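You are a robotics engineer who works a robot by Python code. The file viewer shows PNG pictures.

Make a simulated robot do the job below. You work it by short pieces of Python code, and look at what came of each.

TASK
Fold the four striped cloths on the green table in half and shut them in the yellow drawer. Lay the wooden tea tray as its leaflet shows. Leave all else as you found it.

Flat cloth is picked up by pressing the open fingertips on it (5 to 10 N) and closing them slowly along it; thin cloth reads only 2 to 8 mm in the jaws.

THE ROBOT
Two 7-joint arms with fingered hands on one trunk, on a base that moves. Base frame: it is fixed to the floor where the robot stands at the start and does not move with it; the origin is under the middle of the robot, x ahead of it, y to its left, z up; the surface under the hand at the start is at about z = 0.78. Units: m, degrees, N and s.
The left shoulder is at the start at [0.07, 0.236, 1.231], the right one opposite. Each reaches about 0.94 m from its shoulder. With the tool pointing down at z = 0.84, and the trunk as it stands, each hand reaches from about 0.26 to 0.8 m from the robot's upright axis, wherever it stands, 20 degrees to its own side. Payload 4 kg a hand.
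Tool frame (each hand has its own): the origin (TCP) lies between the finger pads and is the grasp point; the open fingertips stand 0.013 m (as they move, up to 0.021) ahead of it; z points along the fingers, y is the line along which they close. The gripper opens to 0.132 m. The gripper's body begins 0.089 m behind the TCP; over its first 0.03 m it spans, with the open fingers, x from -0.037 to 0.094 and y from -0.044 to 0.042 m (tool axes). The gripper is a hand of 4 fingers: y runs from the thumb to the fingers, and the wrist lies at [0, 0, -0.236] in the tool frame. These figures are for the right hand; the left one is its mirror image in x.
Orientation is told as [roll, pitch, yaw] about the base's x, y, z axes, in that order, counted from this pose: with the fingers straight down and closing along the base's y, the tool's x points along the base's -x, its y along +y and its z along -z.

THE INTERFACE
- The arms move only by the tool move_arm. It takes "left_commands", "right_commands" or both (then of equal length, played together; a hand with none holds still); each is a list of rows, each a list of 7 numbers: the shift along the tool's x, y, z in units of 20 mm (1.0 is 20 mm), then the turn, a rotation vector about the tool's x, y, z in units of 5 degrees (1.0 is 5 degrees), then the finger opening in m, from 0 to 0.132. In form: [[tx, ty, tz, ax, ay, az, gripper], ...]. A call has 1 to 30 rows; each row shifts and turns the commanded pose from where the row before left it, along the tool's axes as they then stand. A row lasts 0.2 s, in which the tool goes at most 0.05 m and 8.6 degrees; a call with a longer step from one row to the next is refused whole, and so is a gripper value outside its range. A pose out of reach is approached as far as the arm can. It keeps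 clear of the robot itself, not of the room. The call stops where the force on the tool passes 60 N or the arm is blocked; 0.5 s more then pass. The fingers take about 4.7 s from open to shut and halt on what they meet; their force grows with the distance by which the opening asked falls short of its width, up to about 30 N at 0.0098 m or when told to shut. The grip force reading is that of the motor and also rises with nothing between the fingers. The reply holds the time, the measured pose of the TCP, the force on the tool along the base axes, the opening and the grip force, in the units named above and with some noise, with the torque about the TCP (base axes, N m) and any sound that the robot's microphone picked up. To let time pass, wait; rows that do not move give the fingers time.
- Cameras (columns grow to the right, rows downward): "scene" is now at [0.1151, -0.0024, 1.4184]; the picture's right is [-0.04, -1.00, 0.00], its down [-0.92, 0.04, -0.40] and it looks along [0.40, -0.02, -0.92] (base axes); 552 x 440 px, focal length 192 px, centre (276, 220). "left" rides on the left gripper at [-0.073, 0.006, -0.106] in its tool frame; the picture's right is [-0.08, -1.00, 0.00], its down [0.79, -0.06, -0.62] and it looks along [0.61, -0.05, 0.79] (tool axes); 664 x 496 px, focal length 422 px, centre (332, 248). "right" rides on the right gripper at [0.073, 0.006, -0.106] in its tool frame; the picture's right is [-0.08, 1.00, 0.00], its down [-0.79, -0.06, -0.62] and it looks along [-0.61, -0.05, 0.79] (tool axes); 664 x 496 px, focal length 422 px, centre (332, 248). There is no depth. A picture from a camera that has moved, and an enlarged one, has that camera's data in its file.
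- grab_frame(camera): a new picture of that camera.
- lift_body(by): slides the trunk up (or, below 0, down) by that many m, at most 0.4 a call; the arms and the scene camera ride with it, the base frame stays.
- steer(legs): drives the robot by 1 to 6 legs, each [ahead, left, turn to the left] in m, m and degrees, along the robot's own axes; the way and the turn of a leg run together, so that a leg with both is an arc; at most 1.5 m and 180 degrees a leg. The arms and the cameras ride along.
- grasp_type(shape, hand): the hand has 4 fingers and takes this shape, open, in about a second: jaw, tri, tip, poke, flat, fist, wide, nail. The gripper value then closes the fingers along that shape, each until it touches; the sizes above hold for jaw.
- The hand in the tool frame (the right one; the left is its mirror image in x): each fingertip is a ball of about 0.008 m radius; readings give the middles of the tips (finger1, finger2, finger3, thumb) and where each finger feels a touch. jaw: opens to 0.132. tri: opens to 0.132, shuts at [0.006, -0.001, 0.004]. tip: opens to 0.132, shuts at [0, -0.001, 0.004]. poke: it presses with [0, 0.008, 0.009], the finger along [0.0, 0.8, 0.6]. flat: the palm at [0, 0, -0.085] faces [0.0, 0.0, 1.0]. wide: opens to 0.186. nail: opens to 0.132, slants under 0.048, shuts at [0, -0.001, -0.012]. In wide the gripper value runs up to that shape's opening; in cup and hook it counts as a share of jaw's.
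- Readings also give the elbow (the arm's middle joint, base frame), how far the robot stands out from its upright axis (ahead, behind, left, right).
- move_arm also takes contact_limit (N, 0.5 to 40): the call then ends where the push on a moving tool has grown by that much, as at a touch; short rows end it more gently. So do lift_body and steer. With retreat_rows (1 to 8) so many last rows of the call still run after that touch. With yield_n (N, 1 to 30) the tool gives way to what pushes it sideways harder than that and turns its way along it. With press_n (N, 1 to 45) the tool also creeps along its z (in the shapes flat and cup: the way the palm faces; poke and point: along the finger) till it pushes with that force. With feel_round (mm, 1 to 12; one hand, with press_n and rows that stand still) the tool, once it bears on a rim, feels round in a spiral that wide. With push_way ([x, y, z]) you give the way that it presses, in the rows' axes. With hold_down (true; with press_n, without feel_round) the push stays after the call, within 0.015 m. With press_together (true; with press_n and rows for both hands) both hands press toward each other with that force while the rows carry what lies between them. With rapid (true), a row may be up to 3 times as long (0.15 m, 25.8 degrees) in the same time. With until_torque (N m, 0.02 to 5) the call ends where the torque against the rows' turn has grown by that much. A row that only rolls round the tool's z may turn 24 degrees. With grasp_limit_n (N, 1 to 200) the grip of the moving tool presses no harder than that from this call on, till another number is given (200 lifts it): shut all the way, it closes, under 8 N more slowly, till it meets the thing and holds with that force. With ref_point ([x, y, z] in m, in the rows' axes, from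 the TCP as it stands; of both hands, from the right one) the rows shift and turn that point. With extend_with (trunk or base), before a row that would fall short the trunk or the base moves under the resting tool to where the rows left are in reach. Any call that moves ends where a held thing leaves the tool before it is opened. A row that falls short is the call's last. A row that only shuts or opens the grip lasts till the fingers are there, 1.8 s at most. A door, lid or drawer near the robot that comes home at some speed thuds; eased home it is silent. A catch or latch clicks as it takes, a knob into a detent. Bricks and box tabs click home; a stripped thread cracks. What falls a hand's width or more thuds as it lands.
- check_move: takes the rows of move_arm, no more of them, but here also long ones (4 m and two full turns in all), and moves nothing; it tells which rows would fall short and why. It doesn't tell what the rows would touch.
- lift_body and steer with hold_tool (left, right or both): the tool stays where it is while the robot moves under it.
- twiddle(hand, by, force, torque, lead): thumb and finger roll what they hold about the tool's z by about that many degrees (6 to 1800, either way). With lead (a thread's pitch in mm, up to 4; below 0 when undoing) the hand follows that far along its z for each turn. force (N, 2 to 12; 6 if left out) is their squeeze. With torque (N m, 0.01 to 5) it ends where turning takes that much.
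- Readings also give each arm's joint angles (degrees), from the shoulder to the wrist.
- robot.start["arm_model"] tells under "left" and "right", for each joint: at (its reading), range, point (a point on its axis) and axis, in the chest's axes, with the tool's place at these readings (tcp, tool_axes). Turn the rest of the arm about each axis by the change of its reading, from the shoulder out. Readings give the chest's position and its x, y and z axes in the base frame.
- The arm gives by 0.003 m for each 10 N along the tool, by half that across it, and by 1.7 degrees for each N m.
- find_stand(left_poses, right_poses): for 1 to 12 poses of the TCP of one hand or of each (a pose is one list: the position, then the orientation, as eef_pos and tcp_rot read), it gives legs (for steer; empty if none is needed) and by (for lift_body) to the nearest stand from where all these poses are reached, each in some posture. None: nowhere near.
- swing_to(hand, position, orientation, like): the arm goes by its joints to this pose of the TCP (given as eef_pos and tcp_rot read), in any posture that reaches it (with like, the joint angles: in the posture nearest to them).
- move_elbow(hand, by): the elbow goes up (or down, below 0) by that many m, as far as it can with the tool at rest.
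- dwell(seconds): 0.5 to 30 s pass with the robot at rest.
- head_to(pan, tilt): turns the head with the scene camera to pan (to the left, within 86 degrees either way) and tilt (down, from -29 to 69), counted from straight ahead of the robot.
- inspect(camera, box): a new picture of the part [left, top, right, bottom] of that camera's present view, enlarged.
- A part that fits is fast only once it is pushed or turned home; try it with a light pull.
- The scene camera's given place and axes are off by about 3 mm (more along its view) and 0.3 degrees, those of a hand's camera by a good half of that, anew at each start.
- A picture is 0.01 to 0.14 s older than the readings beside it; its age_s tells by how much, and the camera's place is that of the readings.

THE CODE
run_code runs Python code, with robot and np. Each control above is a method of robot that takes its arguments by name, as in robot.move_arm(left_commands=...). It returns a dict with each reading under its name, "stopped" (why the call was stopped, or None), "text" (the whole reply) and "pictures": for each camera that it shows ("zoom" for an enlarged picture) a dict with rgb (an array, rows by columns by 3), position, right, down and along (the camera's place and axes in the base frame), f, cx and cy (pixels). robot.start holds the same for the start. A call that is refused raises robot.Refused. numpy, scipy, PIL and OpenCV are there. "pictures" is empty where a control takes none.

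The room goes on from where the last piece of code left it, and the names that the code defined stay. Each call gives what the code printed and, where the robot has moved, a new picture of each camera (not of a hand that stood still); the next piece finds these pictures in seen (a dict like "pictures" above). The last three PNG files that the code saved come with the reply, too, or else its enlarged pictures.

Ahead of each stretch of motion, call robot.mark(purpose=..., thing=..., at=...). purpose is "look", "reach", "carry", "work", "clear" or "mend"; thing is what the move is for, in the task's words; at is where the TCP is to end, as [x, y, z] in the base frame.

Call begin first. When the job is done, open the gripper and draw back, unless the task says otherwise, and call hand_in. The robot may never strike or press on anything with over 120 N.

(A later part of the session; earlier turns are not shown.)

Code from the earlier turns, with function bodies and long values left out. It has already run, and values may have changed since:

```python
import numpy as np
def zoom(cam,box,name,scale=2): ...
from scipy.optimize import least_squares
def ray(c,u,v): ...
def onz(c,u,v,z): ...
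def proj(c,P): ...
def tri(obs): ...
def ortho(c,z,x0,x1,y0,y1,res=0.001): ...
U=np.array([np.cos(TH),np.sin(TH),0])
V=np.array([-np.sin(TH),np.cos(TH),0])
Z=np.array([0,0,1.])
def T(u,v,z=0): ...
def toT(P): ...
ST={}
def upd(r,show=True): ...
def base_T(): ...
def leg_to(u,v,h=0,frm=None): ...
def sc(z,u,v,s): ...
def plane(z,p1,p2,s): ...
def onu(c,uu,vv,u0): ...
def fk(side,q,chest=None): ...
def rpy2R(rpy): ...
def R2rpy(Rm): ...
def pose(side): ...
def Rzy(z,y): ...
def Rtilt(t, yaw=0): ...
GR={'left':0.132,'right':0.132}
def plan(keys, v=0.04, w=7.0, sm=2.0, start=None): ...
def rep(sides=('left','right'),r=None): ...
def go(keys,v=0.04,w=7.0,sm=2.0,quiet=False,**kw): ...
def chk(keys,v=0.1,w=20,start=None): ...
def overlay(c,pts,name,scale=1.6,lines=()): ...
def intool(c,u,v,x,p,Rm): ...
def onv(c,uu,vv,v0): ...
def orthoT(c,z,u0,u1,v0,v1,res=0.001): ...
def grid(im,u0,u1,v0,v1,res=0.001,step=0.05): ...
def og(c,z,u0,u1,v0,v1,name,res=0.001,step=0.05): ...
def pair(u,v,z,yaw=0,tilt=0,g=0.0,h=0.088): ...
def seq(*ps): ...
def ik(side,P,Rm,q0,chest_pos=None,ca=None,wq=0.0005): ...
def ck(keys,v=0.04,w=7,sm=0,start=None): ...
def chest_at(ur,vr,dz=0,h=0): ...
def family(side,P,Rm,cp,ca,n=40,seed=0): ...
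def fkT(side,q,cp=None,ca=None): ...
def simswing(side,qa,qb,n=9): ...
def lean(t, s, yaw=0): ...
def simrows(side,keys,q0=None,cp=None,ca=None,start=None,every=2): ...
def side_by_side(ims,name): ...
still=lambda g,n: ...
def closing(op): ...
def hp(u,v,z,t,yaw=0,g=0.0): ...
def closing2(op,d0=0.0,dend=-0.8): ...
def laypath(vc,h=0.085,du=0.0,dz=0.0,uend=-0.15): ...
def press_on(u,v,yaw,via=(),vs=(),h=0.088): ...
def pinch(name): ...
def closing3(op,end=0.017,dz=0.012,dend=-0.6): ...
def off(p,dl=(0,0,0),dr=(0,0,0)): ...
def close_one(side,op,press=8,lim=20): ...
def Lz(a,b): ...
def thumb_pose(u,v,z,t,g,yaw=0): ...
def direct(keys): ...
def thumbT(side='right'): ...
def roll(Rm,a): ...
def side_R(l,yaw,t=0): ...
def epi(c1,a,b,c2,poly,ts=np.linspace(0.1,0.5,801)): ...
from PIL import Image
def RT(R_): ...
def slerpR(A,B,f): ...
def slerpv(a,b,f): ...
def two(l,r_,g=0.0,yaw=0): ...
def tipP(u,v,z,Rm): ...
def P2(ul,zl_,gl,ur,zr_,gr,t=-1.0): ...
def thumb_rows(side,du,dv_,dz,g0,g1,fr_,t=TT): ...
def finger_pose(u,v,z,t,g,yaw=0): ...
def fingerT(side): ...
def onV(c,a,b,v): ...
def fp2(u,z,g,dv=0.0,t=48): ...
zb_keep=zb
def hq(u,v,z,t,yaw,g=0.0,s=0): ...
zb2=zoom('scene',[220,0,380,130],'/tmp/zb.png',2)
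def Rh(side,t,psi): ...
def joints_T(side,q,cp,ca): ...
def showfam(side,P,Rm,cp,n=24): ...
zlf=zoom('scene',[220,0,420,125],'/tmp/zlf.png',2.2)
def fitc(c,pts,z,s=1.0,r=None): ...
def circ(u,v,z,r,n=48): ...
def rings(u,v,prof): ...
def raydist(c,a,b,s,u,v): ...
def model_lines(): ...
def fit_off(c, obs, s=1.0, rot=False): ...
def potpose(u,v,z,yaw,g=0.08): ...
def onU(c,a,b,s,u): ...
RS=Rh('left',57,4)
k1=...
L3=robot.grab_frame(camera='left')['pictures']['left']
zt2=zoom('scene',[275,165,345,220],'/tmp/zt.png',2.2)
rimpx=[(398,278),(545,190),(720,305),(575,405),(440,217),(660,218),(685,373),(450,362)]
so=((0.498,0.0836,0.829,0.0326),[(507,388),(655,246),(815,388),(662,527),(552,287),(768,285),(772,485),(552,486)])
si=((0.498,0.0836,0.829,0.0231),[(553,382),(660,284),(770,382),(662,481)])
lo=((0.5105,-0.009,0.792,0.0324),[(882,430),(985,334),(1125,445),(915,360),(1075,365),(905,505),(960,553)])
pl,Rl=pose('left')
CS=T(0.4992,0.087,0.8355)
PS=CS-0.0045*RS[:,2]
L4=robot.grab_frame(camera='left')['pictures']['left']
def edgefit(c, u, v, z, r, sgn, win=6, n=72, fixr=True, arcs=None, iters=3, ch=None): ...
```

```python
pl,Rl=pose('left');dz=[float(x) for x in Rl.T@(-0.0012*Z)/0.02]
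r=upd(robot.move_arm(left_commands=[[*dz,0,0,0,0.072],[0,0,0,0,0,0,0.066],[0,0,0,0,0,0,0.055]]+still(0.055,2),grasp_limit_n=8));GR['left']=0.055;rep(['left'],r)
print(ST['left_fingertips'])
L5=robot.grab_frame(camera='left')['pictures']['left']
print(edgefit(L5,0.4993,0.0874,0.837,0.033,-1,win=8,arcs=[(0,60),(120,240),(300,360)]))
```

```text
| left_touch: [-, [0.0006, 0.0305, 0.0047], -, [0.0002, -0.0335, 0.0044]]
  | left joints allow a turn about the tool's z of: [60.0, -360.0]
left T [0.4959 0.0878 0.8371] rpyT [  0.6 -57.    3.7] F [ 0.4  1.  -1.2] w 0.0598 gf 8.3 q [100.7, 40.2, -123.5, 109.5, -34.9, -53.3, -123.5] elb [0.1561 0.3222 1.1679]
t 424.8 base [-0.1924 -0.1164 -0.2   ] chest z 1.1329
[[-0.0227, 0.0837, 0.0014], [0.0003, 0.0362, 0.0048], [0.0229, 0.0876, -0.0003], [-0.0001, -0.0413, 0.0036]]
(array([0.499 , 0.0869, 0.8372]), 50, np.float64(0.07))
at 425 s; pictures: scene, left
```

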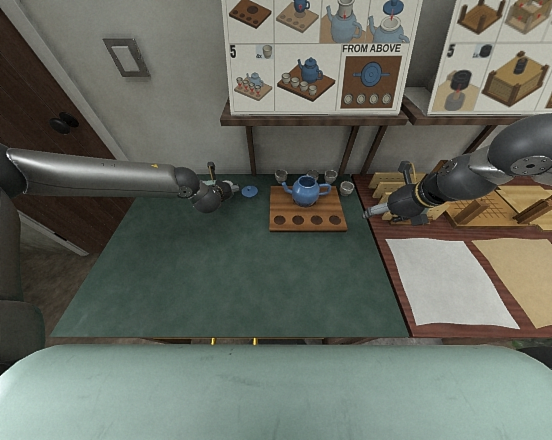

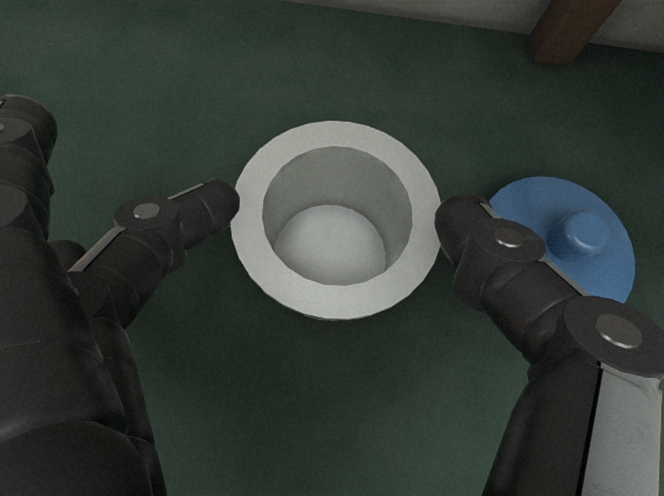

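```python
zh=zoom('scene',[175,150,255,215],'/tmp/zh.png',2)
for n,a,b,c_ in [('FL bot',(77,549),(160,459),(7,761)),('FR bot',(961,546),(933,457),(1133,757)),('FR top',(964,513),(938,426),(1150,718))]:
    X,e=tri([sc(zb_keep,*a,2),sc(zb2,*b,2),sc(zlf,*c_,2.2)]);print(n,toT(X),np.round(e,4))
pl,Rl=pose('left')
pts=[pl+Rl@np.array(p) for p in [(-0.073,0.006,-0.106),(-0.10,0.006,-0.117),(-0.076,0.006,-0.135),(-0.094,0.006,-0.089),(0.07,0,-0.13),(0.07,0,-0.16)]]
overlay(zh,pts,'/tmp/o.png',2)
```

```text
FL bot [0.4269 0.0219 1.0982] [0.0005 0.0004 0.0009]
FR bot [ 0.4293 -0.4488  1.0994] [0.0002 0.0005 0.0003]
FR top [ 0.4297 -0.4472  1.1144] [0.0007 0.0003 0.0005]
at 425 s; pictures: zh.png, o.png
```

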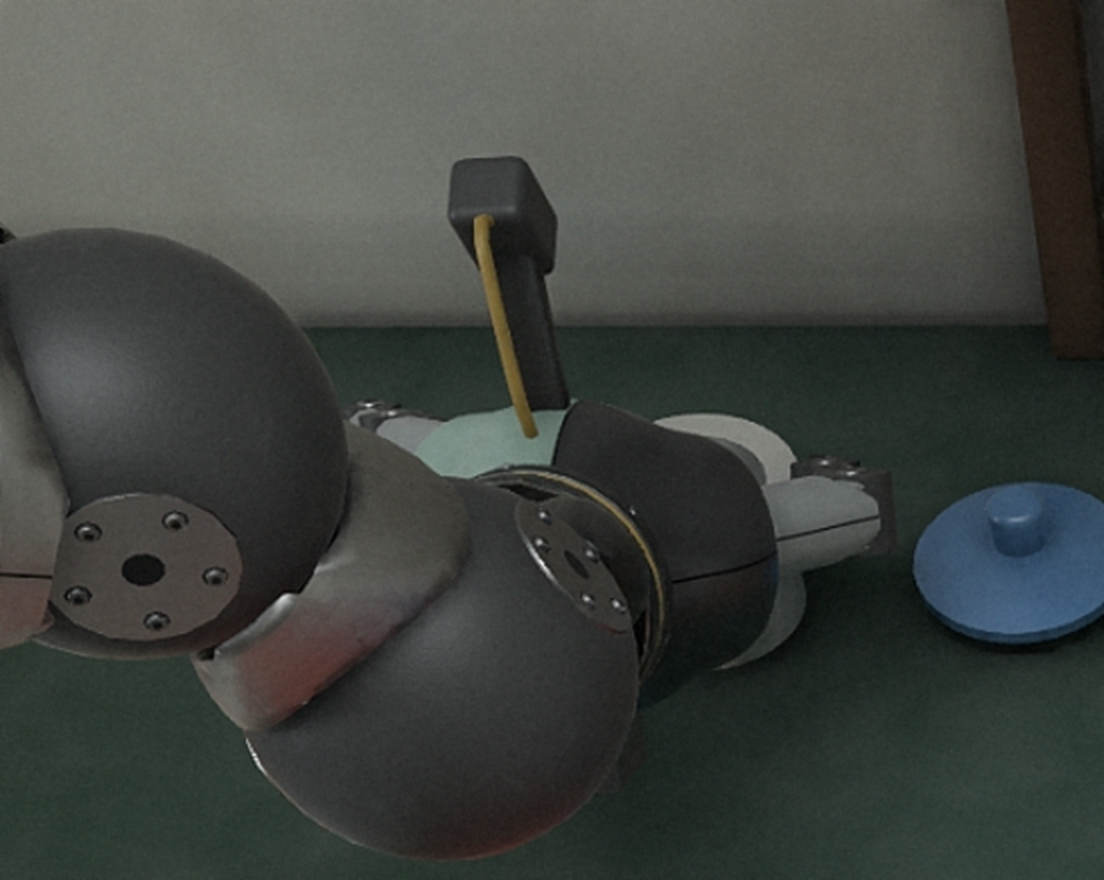

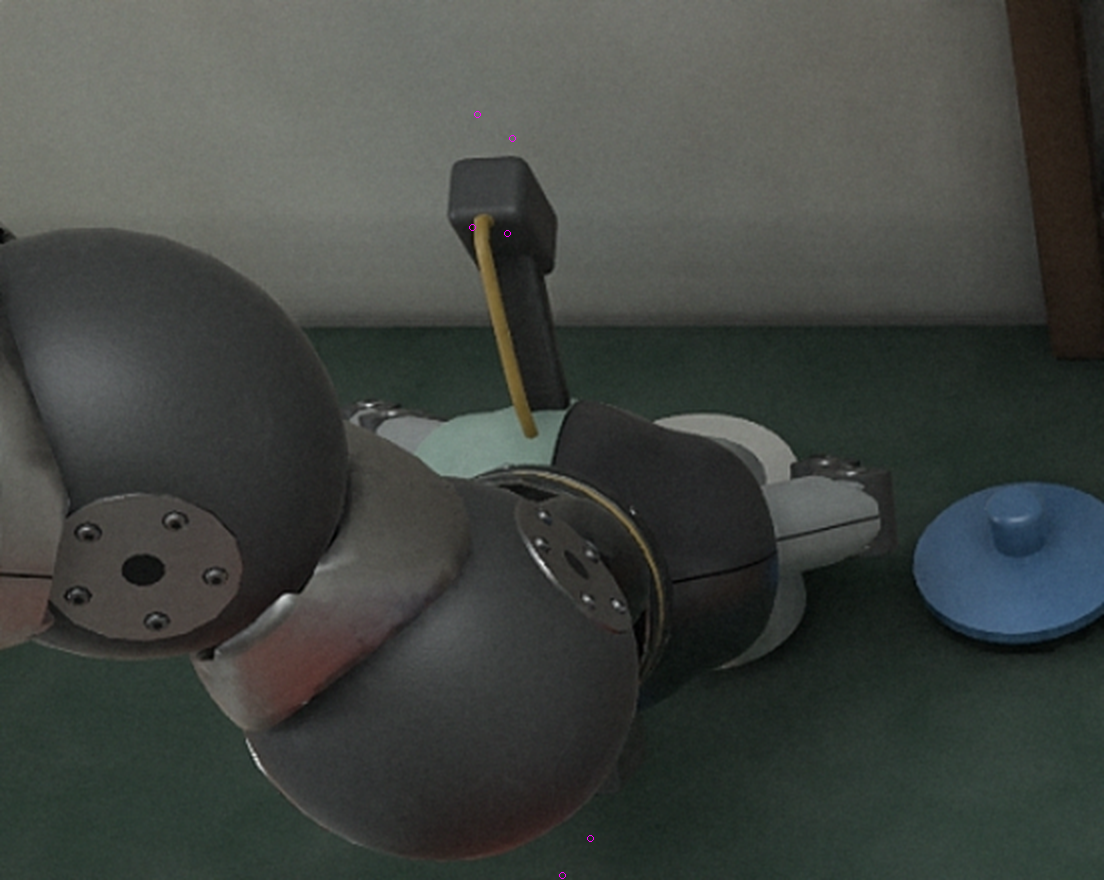

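```python
pl,Rl=pose('left');sT=Rl.T@(T(0.499,0.0869,0.8372)-pl);print(sT)
RS2=Rh('left',57,6)
def spose(u,v,z,Rm=RS2,g=0.055): return (T(u,v,z)-Rm@sT,Rm,g)
k={'left':[spose(0.497,0.087,0.862,RS),spose(0.455,0.02,0.915,RS),spose(0.395,-0.14,0.945),spose(0.392,-0.225,0.947)]}
ck(k)
robot.mark(purpose='carry',thing='strainer',at=list(spose(0.464,-0.226,0.892)[0]))
r=go(k,v=[0.012,0.028,0.032,0.022],w=4,sm=2)
L6=robot.grab_frame(camera='left')['pictures']['left']
Image.fromarray((255*(L6['rgb']/255.)**0.7).astype('uint8')).resize((1328,992),Image.LANCZOS).save('/tmp/cl.png')
```

```text
[-0.0018 -0.0011  0.0025]
10 ['every row is in reach']
  | left_touch: [-, [-0.0001, 0.0314, 0.0047], -, [-0.0001, -0.0336, 0.0038]]
  | left joints allow a turn about the tool's z of: [0.0, -230.0]
left T [ 0.3872 -0.2233  0.9479] rpyT [ -0.5 -56.9   6.2] F [ 0.8  0.8 -1.7] w 0.0595 gf 8.3 q [122.6, -19.7, -116.1, 97.6, -80.1, -22.7, -55.3] elb [ 0.151  -0.0255  1.2919]
t 429.3 base [-0.1924 -0.1164 -0.2   ] chest z 1.1327
at 429 s; pictures: scene, left, cl.png
```

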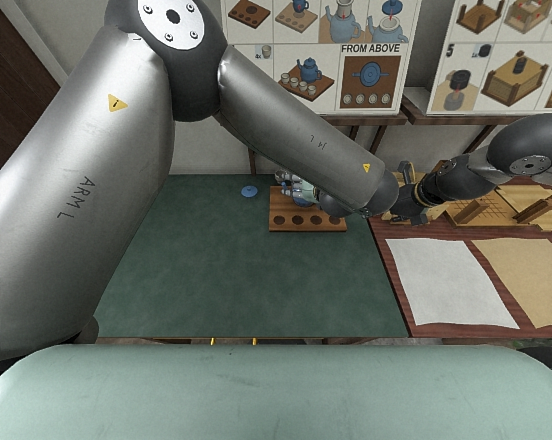

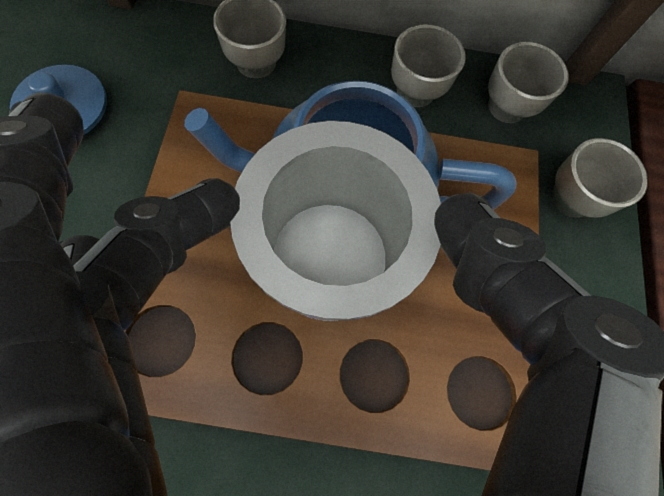

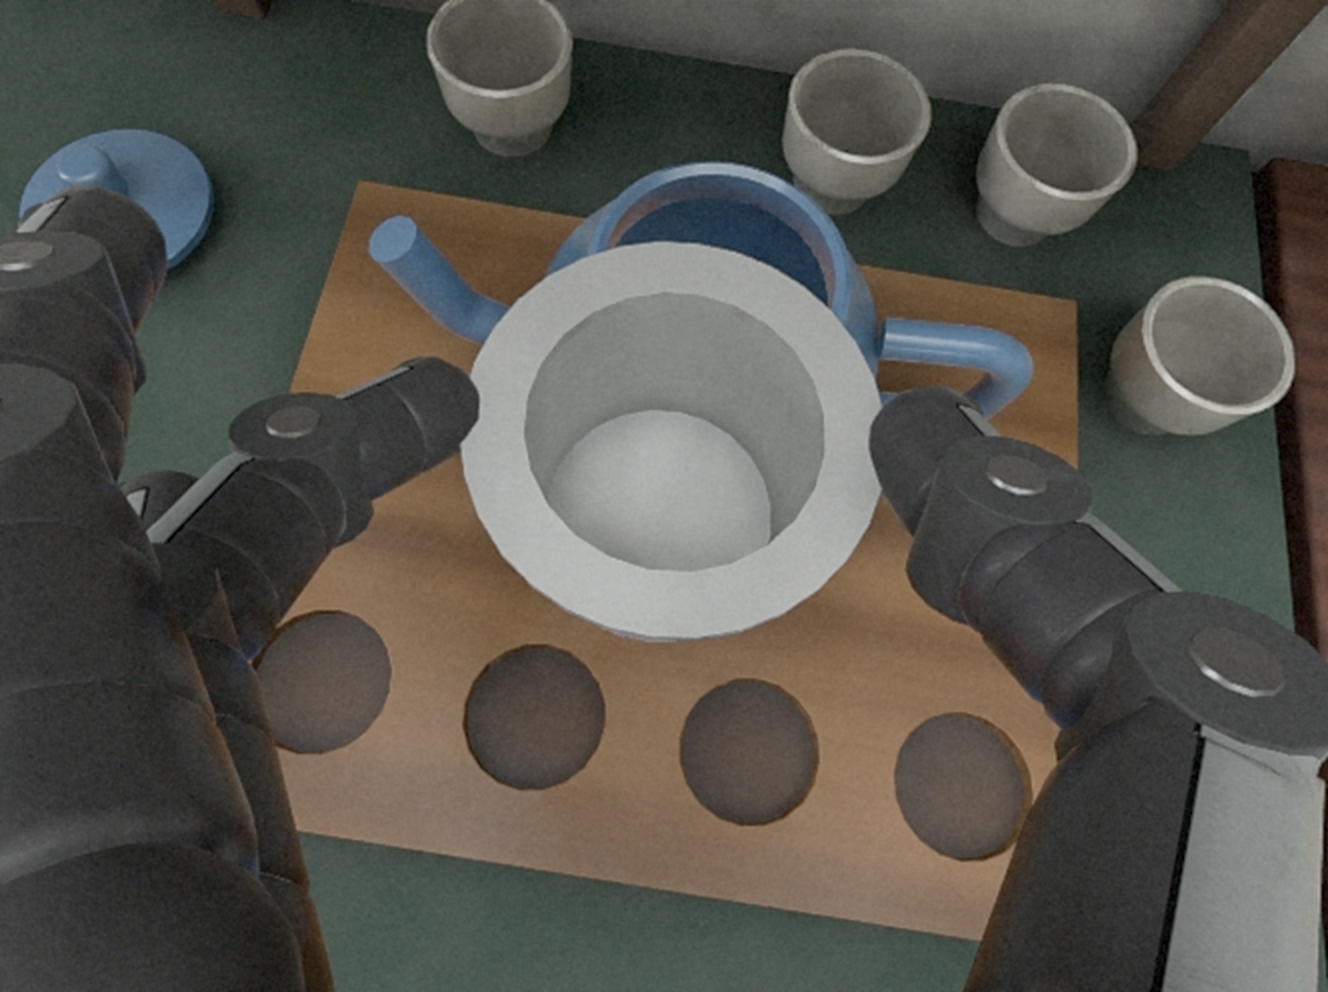

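```python
for v0 in (-0.1961,-0.2619,-0.3277):
    print('recess',v0,edgefit(L6,0.3567,v0+0.003,0.803,0.0216,1,win=8,ch=[1,0,0]))
for u0,v0 in [(0.5836,-0.2713),(0.509,-0.3997)]: print('cup',edgefit(L6,u0,v0+0.003,0.828,0.026,-1,win=8,arcs=[(0,80),(260,360)]))
print('strainer',edgefit(L6,0.392,-0.225,0.947,0.033,-1,win=6,arcs=[(0,60),(120,240),(300,360)]))
zq=zoom('left',[270,65,450,200],'/tmp/zq.png',2)
```

```text
recess -0.1961 (array([ 0.3533, -0.1983,  0.7996]), 72, np.float64(0.1))
recess -0.2619 (array([ 0.3527, -0.2649,  0.8005]), 72, np.float64(0.12))
recess -0.3277 (array([ 0.3521, -0.3313,  0.8016]), 66, np.float64(0.1))
cup (array([ 0.5799, -0.2756,  0.8288]), 37, np.float64(0.13))
cup (array([ 0.5032, -0.402 ,  0.8307]), 37, np.float64(0.14))
strainer (array([ 0.3906, -0.2243,  0.9481]), 50, np.float64(0.07))
at 429 s; pictures: zq.png
```

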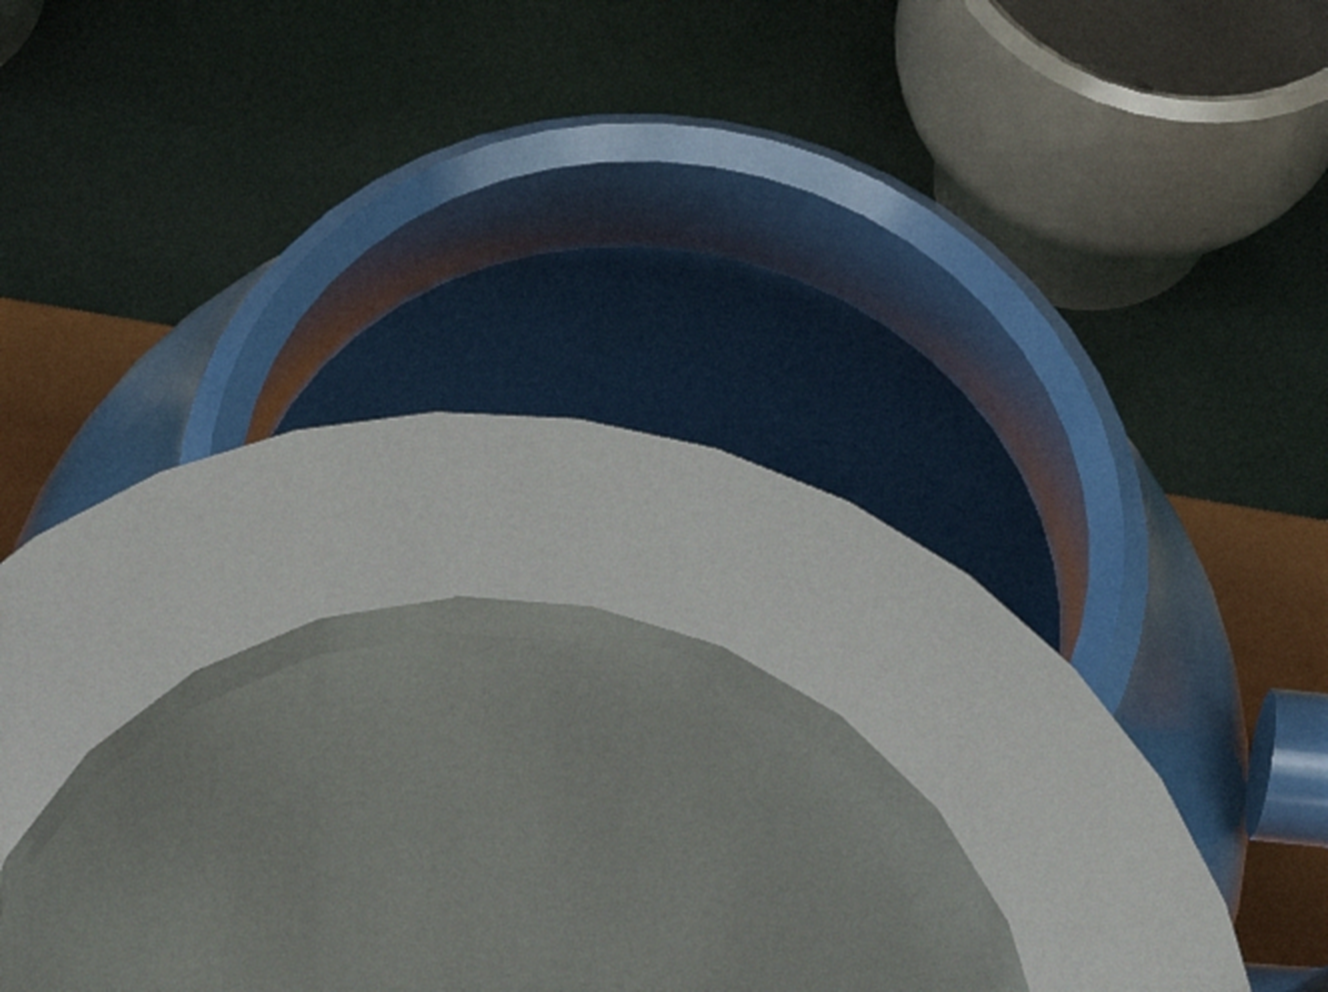

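```python
pin=[(246,442),(270,370),(330,285),(420,215),(530,172),(640,161),(760,178),(880,232),(990,325),(1060,435),(1088,540),(1075,660)]
pout=[(180,462),(205,365),(280,255),(400,168),(520,125),(640,113),(780,135),(930,197),(1050,300),(1127,435),(1148,560),(1118,710)]
for z in (0.882,0.886,0.89,0.894): print(z,fitc(zq,pin,z,2),fitc(zq,pout,z,2))
print('spout tip',[toT(onz(L6,394/2,239/2,z)) for z in (0.872,0.876)])
print('strainer inner floor',edgefit(L6,0.392,-0.2245,0.902,0.0228,-1,win=8,arcs=[(0,70),(290,360)]))
print('before', edgefit(L5,0.499,0.087,0.791,0.0228,-1,win=8,arcs=[(0,70),(290,360)]))
```

```text
0.882 [ 0.4645 -0.231   0.0299  0.0004] [ 0.4647 -0.2312  0.0342  0.0002]
0.886 [ 0.4618 -0.2308  0.0293  0.0004] [ 0.462  -0.231   0.0335  0.0002]
0.89 [ 0.459  -0.2306  0.0287  0.0004] [ 0.4592 -0.2308  0.0328  0.0001]
0.894 [ 0.4563 -0.2304  0.028   0.0004] [ 0.4565 -0.2306  0.032   0.0001]
spout tip [array([ 0.4645, -0.1442,  0.872 ]), array([ 0.4619, -0.1457,  0.876 ])]
strainer inner floor (array([ 0.3903, -0.2248,  0.9038]), 29, np.float64(0.07))
before (array([0.4988, 0.0869, 0.7928]), 29, np.float64(0.09))
at 429 s; pictures: none, as the robot has not moved
```

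```python
pl,Rl=pose('left');d=0.071*U-0.0062*V
k={'left':[(pl+d*0.9-0.001*Z,RS2,0.055),(pl+d-0.004*Z,RS2,0.055)]}
k2={'left':[(pl+d-0.063*Z,RS2,0.055)]}
ck({'left':k['left']+k2['left']},v=0.02)
robot.mark(purpose='carry',thing='strainer',at=list(pl+d-0.0585*Z))
r=go(k,v=[0.018,0.008],sm=2)
L7=robot.grab_frame(camera='left')['pictures']['left']
print('strainer',edgefit(L7,0.4615,-0.2308,0.944,0.033,-1,win=6,arcs=[(0,60),(120,240),(300,360)]))
overlay(L7,[],'/tmp/o.png',2,lines=[circ(0.4615,-0.2308,0.8865,0.0333)])
```

```text
7 ['every row is in reach']
  | left_touch: [-, [0.0002, 0.031, 0.0051], -, [0.0008, -0.0339, 0.0048]]
  | left joints allow a turn about the tool's z of: [10.0, -250.0]
left T [ 0.4592 -0.2294  0.9442] rpyT [ -0.2 -57.4   6.2] F [ 0.3  1.  -1.8] w 0.0595 gf 8.2 q [118.8, -19.2, -121.2, 84.3, -71.5, -23.4, -68.8] elb [ 0.1639 -0.0212  1.272 ]
t 431.0 base [-0.1924 -0.1164 -0.2   ] chest z 1.1327
strainer (array([ 0.462 , -0.2301,  0.9452]), 49, np.float64(0.14))
at 431 s; pictures: scene, left, o.png
```

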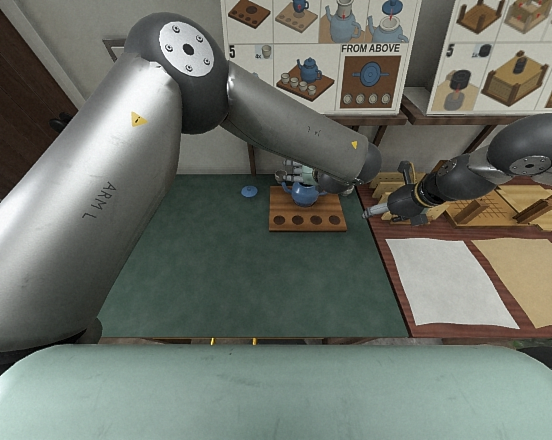

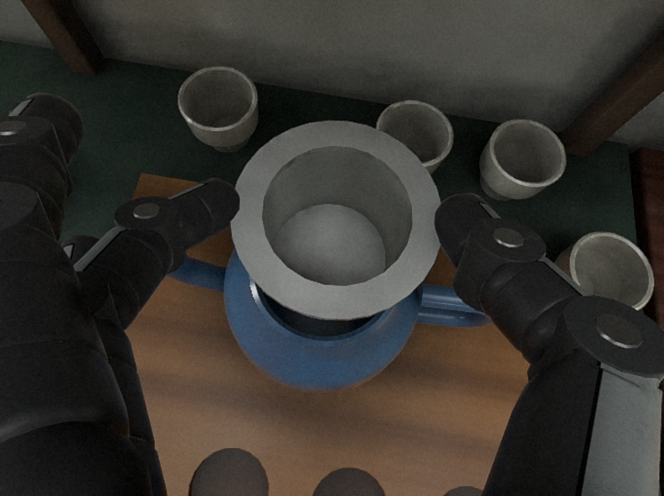

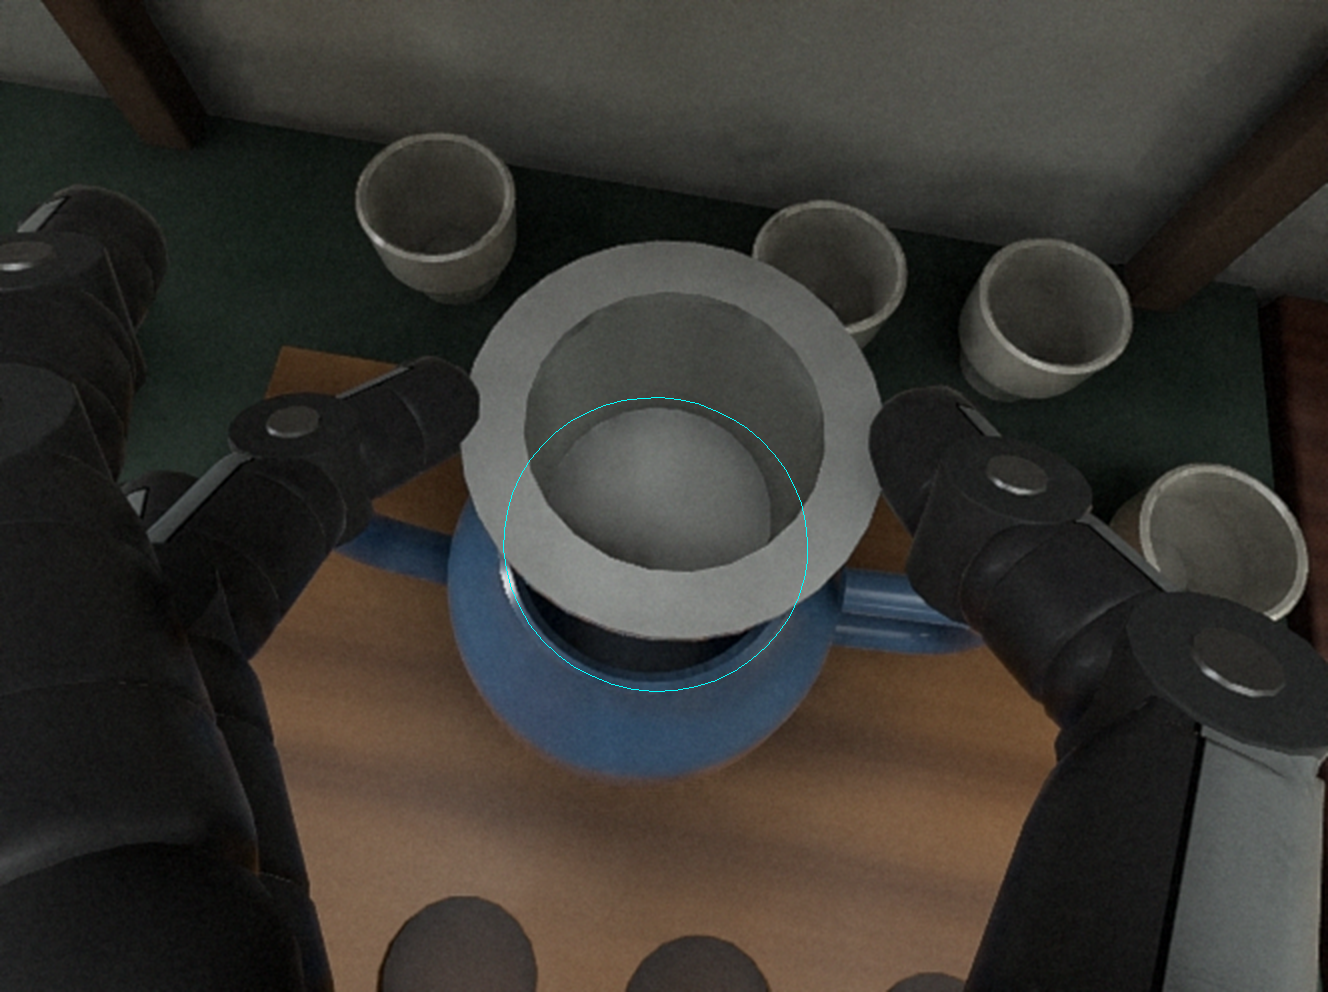

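```python
robot.mark(purpose="carry",thing="strainer",at=[float(x) for x in k2['left'][0][0]])
r=go(k2,v=0.005,sm=0,contact_limit=3)
z1=zoom('scene',[275,165,345,220],'a.png',1.5)
```

```text
STOPPED: stopped in row 12 (left hand): the force on the tool changed by as much as was asked; the commanded pose now lies on the row's line, as far along as the tool got
  | left_touch: [-, [-0.0005, 0.0315, 0.0051], -, [-0.0003, -0.0339, 0.0047]]
  | left joints allow a turn about the tool's z of: [20.0, -250.0]
  | stopped in row 12 (left hand): the force on the tool changed by as much as was asked; the commanded pose now lies on the row's line, as far along as the tool got
left T [ 0.4578 -0.2294  0.8925] rpyT [  0.2 -56.9   5.9] F [ 0.4  0.8 -0.9] w 0.0595 gf 8.0 q [111.0, -19.8, -122.1, 81.6, -72.3, -29.1, -69.2] elb [ 0.1786 -0.0244  1.23  ]
t 434.0 base [-0.1924 -0.1164 -0.2   ] chest z 1.1318
at 434 s; pictures: scene, left, a.png
```

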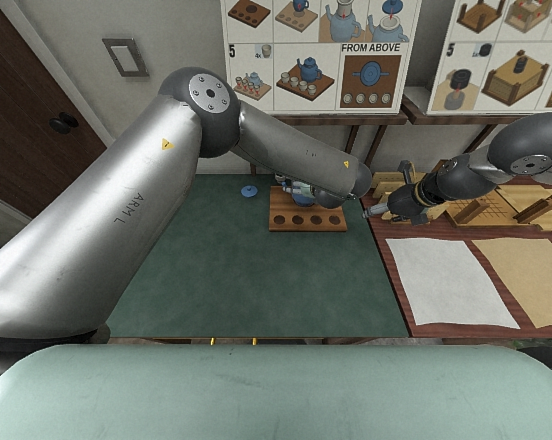

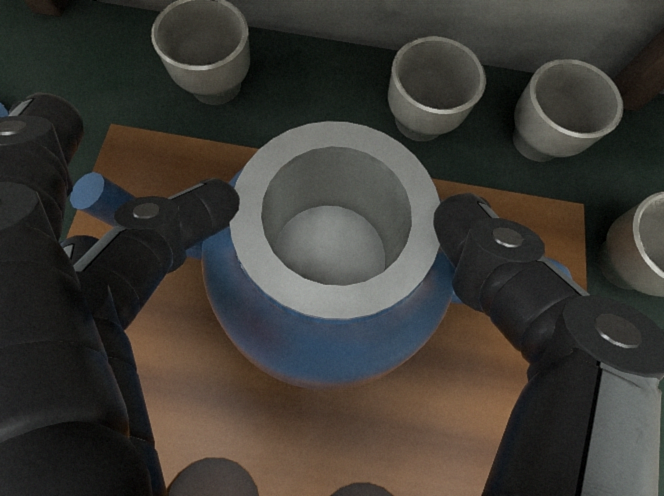

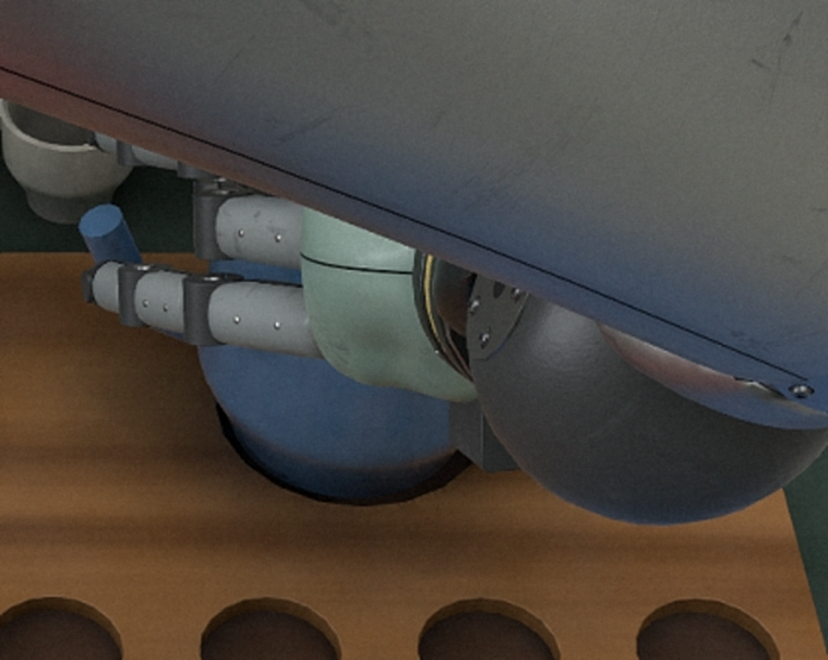

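```python
c=seen['left']
print(r['text'])
z=zoom('left',[180,80,500,400],'a.png',1.5)
for zz in (0.892,):
    print(edgefit(c,0.4606,-0.2301,0.8935,0.033,-1,win=6))
print(sT, toT(pose('left')[0]+pose('left')[1]@sT))
```

```text
clock: 434.0
left_eef_pos: [0.7399, -0.1102, 0.8925]
left_tcp_rot: [0.2, -56.9, 22.4]
left_ft_force: [0.2, 0.9, -0.9]
left_torque: [-0.01, -0.19, -0.09]
left_width: 0.0595
left_finger_force: 8.0
left_shape: tip
left_fingertips: [[-0.023, 0.0777, 0.0043], [0.0003, 0.0362, 0.0048], [0.0221, 0.0801, 0.0024], [-0.0001, -0.0413, 0.0036]]
left_touch: [-, [-0.0005, 0.0315, 0.0051], -, [-0.0003, -0.0339, 0.0047]]
left_joint angles: [111.0, -19.8, -122.1, 81.6, -72.3, -29.1, -69.2]
left_elbow: [0.414, 0.007, 1.23]
right_eef_pos: [0.6297, -0.3391, 0.9174]
right_tcp_rot: [-0.8, 25.7, -153.9]
right_ft_force: [-1.1, 0.4, -0.4]
right_torque: [-0.04, -0.18, -0.04]
right_width: 0.0698
right_finger_force: 0.1
right_shape: jaw
right_fingertips: [[0.0226, 0.0436, 0.0045], [-0.0004, 0.0425, 0.0061], [-0.0237, 0.0415, 0.0055], [0.0002, -0.0438, 0.0039]]
right_joint angles: [132.5, 71.2, -122.4, 135.4, -70.5, -5.2, -127.5]
right_elbow: [0.417, -0.6689, 1.212]
left joints allow a turn about the tool's z of: [20.0, -250.0]
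trunk travel left (down, up): [-0.611, 0.329]
robot x, y, heading: [0.0844, -0.1865, 16.3]
stands out: [0.68, 0.29, 0.31, 0.63]
chest position: [0.0877, -0.1897, 1.1318]
chest axes: [[0.9583, 0.2858, -0.0031], [-0.2858, 0.9583, 0.0021], [0.0036, -0.0011, 1.0]]
head pan, tilt: [0.0, 51.9]
stopped in row 12 (left hand): the force on the tool changed by as much as was asked; the commanded pose now lies on the row's line, as far along as the tool got
(array([ 0.4612, -0.2299,  0.8923]), 66, np.float64(0.07))
[-0.0018 -0.0011  0.0025] [ 0.461  -0.2302  0.8926]
at 434 s; pictures: a.png
```

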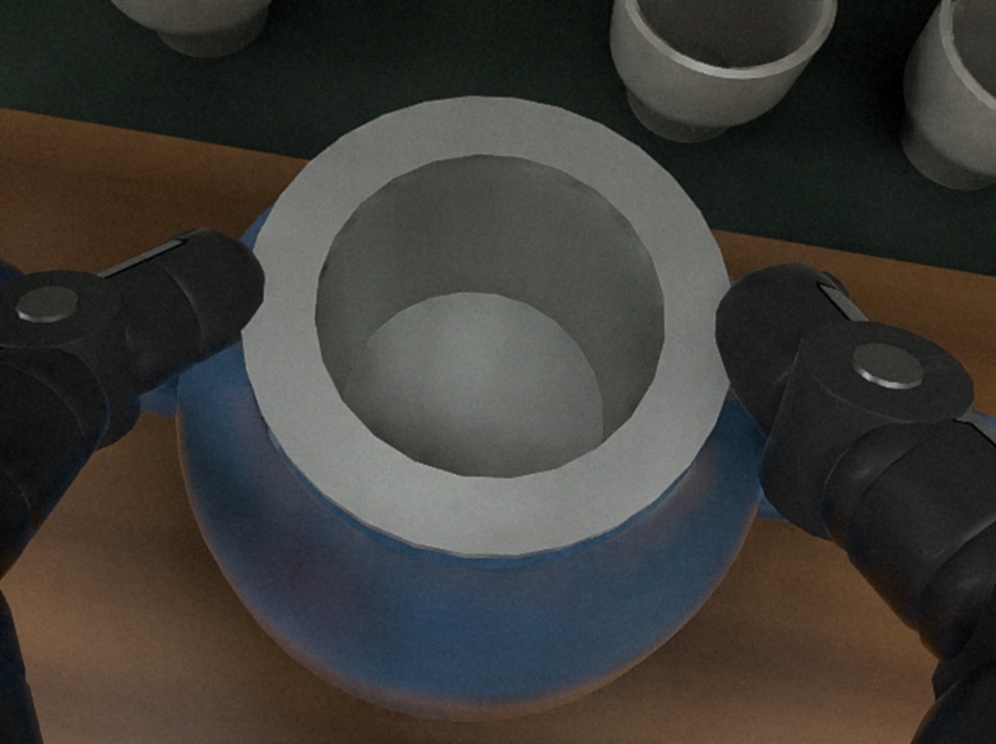

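```python
z=zoom('scene',[232,176,268,206],'a.png',1.2)
z=zoom('scene',[215,0,415,120],'b.png',1.5)
```

```text
at 434 s; pictures: a.png, b.png
```

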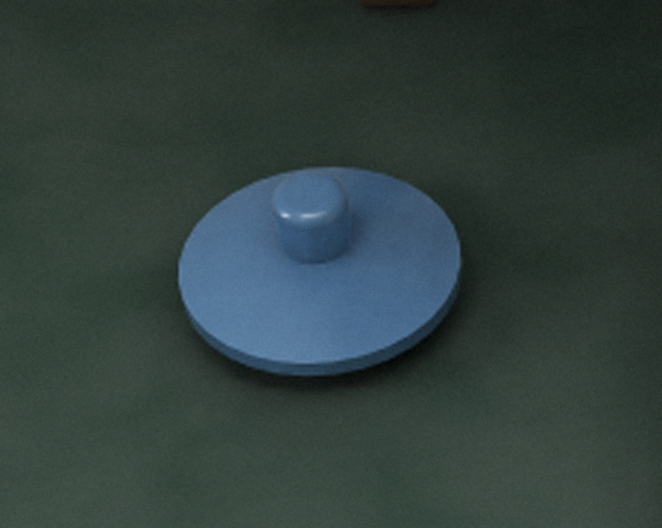

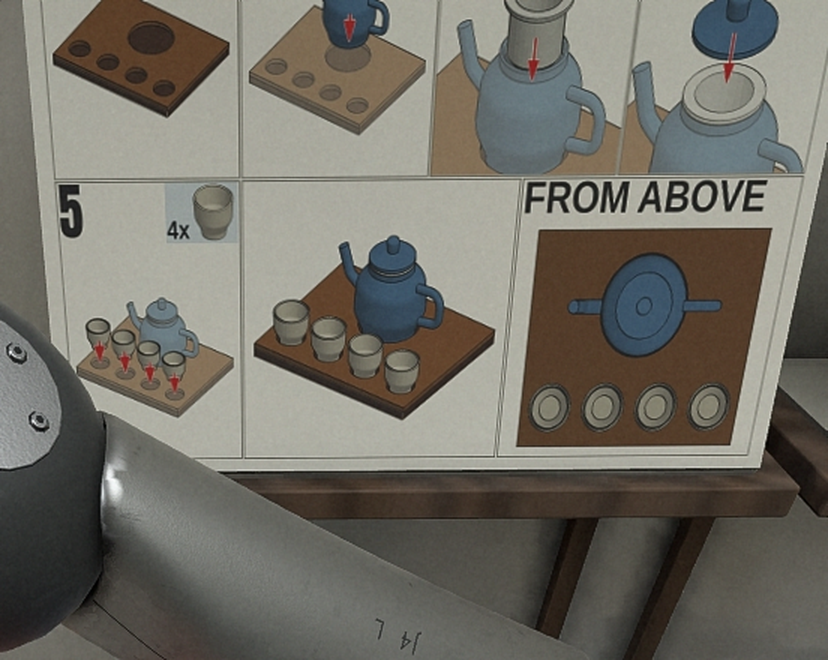

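```python
RL=Rh('left',48,2)
zL=RL[:,2]
Pk=T(0.510,-0.004,0.8165)
Ppre=Pk-0.0045*zL-0.04*zL+0.008*Z
k={'left':[(T(0.432,-0.232,0.925),RS2,0.085),(T(0.43,-0.12,0.925),Rh('left',53,4),0.06),(T(0.45,-0.02,0.895),RL,0.045),(Ppre,RL,0.045)]}
ck(k)
q=simrows('left',k['left'])
cp=np.array(ST['chest position']);ca=np.array(ST['chest axes']).T
print(joints_T('left',q,cp,ca).round(3))
q,e1,e2=ik('left',Pk-0.0045*zL,RL,q);print(q.round(),e1,e2);print(joints_T('left',q,cp,ca).round(3))
for t,ps in ((48,2),(48,-10),(52,0)):
    Rm=Rh('left',t,ps)
    q2,e1,e2=ik('left',T(0.458,-0.230,0.935),Rm,np.array(ST['left_joint angles']));print(t,ps,q2.round(),round(e1,4),round(e2,2));print(joints_T('left',q2,cp,ca)[3:].round(3))
print(toT(Ppre))
```

```text
8 ['every row is in reach']
   [ 0.4337 -0.2318  0.9229] [ 114.  -19. -119.   86.  -76.  -27.  -66.] 0.0
   [ 0.4307 -0.157   0.925 ] [ 117.   -6. -119.  101.  -73.  -30.  -67.] 0.0
   [ 0.4377 -0.0817  0.9135] [ 118.    7. -123.  110.  -66.  -32.  -75.] 0.0
   [ 0.4564 -0.0165  0.8853] [ 117.   18. -128.  111.  -54.  -33.  -90.] 0.0
   [ 0.477  -0.0052  0.8543] [ 114.   19. -131.  106.  -48.  -35.  -95.] 0.0
[[-0.126  0.042  1.133]
 [-0.126  0.115  1.133]
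 [-0.035  0.149  1.172]
 [ 0.191  0.204  1.249]
 [ 0.283 -0.008  1.089]
 [ 0.301 -0.011  1.013]
 [ 0.342 -0.01   0.976]]
[ 109.   17. -134.   98.  -42.  -35. -101.] 2.9616656628836037e-07 8.897026695830278e-05
[[-0.126  0.042  1.133]
 [-0.126  0.115  1.133]
 [-0.031  0.145  1.165]
 [ 0.202  0.194  1.223]
 [ 0.312 -0.003  1.053]
 [ 0.331 -0.01   0.978]
 [ 0.372 -0.009  0.941]]
48 2 [ 116.  -12. -116.   83.  -68.  -19.  -82.] 0.0 0.0
[[ 0.18   0.013  1.266]
 [ 0.244 -0.241  1.161]
 [ 0.282 -0.236  1.093]
 [ 0.323 -0.235  1.056]]
48 -10 [ 118.   -5. -119.   91.  -56.  -21.  -93.] 0.0 0.0
[[ 0.184  0.055  1.281]
 [ 0.25  -0.192  1.163]
 [ 0.285 -0.199  1.093]
 [ 0.325 -0.207  1.056]]
52 0 [ 116.  -12. -118.   86.  -66.  -24.  -80.] 0.0 0.0
[[ 0.18   0.015  1.268]
 [ 0.234 -0.235  1.149]
 [ 0.272 -0.23   1.081]
 [ 0.315 -0.23   1.047]]
[ 0.477  -0.0052  0.8543]
at 434 s; pictures: scene
```

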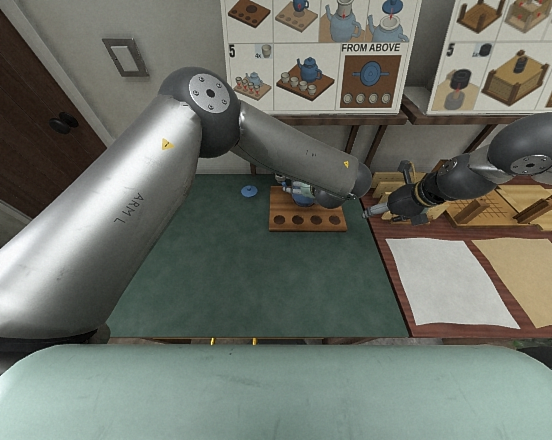

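```python
robot.mark(purpose="clear",thing="strainer",at=[float(x) for x in T(0.432,-0.232,0.925)])
r=upd(robot.move_arm(left_commands=still(0.08,2)));GR['left']=0.08
rep(['left'],r)
c0=robot.grab_frame(camera='left')['pictures']['left'];Image.fromarray(c0['rgb']).save('a.png')
assert ST['left_width']>0.072
k={'left':[(T(0.432,-0.232,0.925),RS2,0.08),(T(0.43,-0.12,0.925),Rh('left',53,4),0.045),(T(0.45,-0.02,0.895),RL,0.045),(Ppre,RL,0.045)]}
robot.mark(purpose="reach",thing="teapot lid",at=[float(x) for x in Ppre])
r=go(k,v=[0.02,0.035,0.035,0.02])
```

```text
| left joints allow a turn about the tool's z of: [20.0, -250.0]
left T [ 0.4579 -0.2293  0.8926] rpyT [  0.2 -56.9   5.9] F [ 0.6  1.  -1.2] w 0.0809 gf 0.1 q [111.0, -19.8, -122.1, 81.6, -72.3, -29.1, -69.2] elb [ 0.1786 -0.0244  1.23  ]
t 435.7 base [-0.1924 -0.1164 -0.2   ] chest z 1.1318
  | left joints allow a turn about the tool's z of: [80.0, -360.0]
left T [ 0.4764 -0.0051  0.8542] rpyT [  0.3 -48.    1.8] F [ 0.7  0.5 -0.9] w 0.045 gf 0.1 q [111.2, 21.1, -126.8, 107.2, -52.3, -37.2, -96.5] elb [0.1935 0.2194 1.2339]
t 438.8 base [-0.1924 -0.1164 -0.2   ] chest z 1.1314
at 439 s; pictures: scene, left, a.png
```

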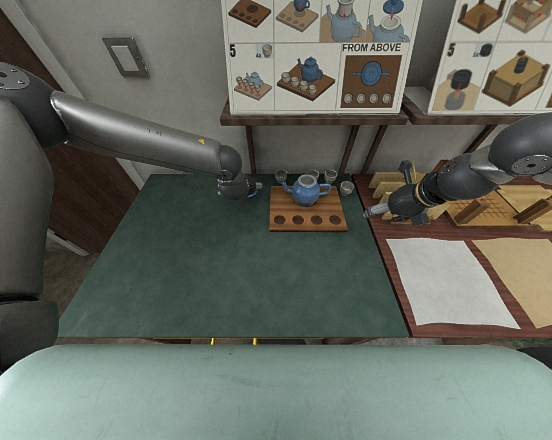

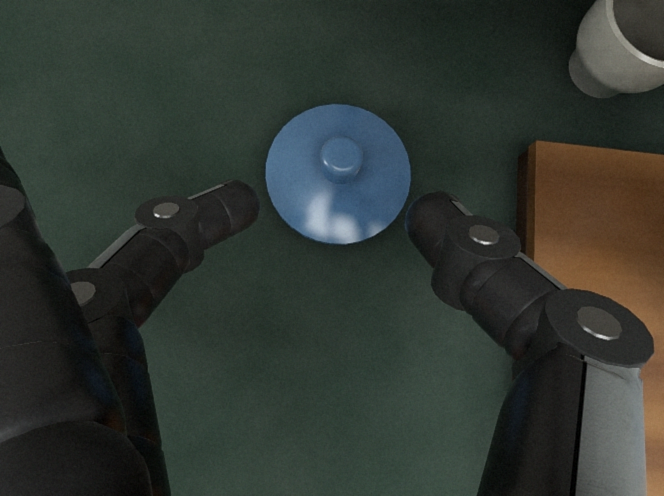

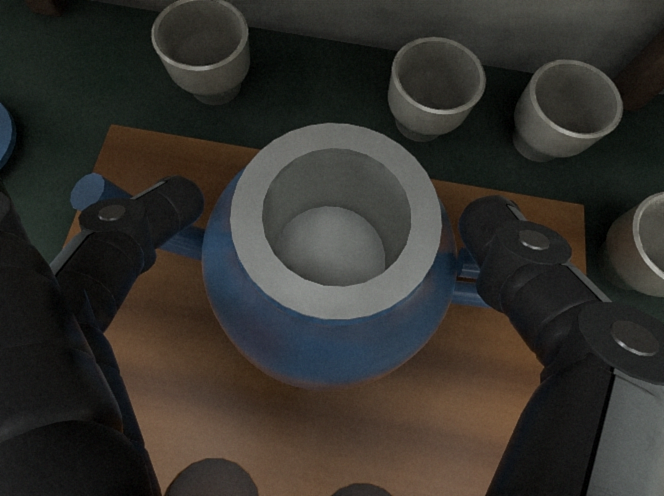

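```python
print('strainer seat (hand frame at pot):',edgefit(c0,0.461,-0.2301,0.891,0.033,-1,win=6))
cS=c0
c=seen['left']
x,n,e=edgefit(c,0.510,-0.004,0.802,0.0324,-1,win=12,ch=[0,0,1],iters=4);print('lid',x,n,e)
z=zoom('left',[250,90,430,260],'a.png',1.2)
overlay(z,[],'a.png',1.4,lines=rings(x[0],x[1],[(x[2],0.0324),(x[2]+0.004,0.008),(x[2]+0.02,0.007)]))
zs=zoom('scene',[262,160,362,240],'b.png',1.8)
print(ST['left_fingertips'])
```

```text
strainer seat (hand frame at pot): (array([ 0.4613, -0.23  ,  0.8915]), 72, np.float64(0.06))
lid [ 0.5115 -0.0075  0.8015] 72 0.09
[[-0.0228, 0.0963, -0.0077], [0.0003, 0.0301, 0.0048], [0.023, 0.0998, -0.0082], [-0.0005, -0.0323, 0.0045]]
at 439 s; pictures: a.png, b.png
```

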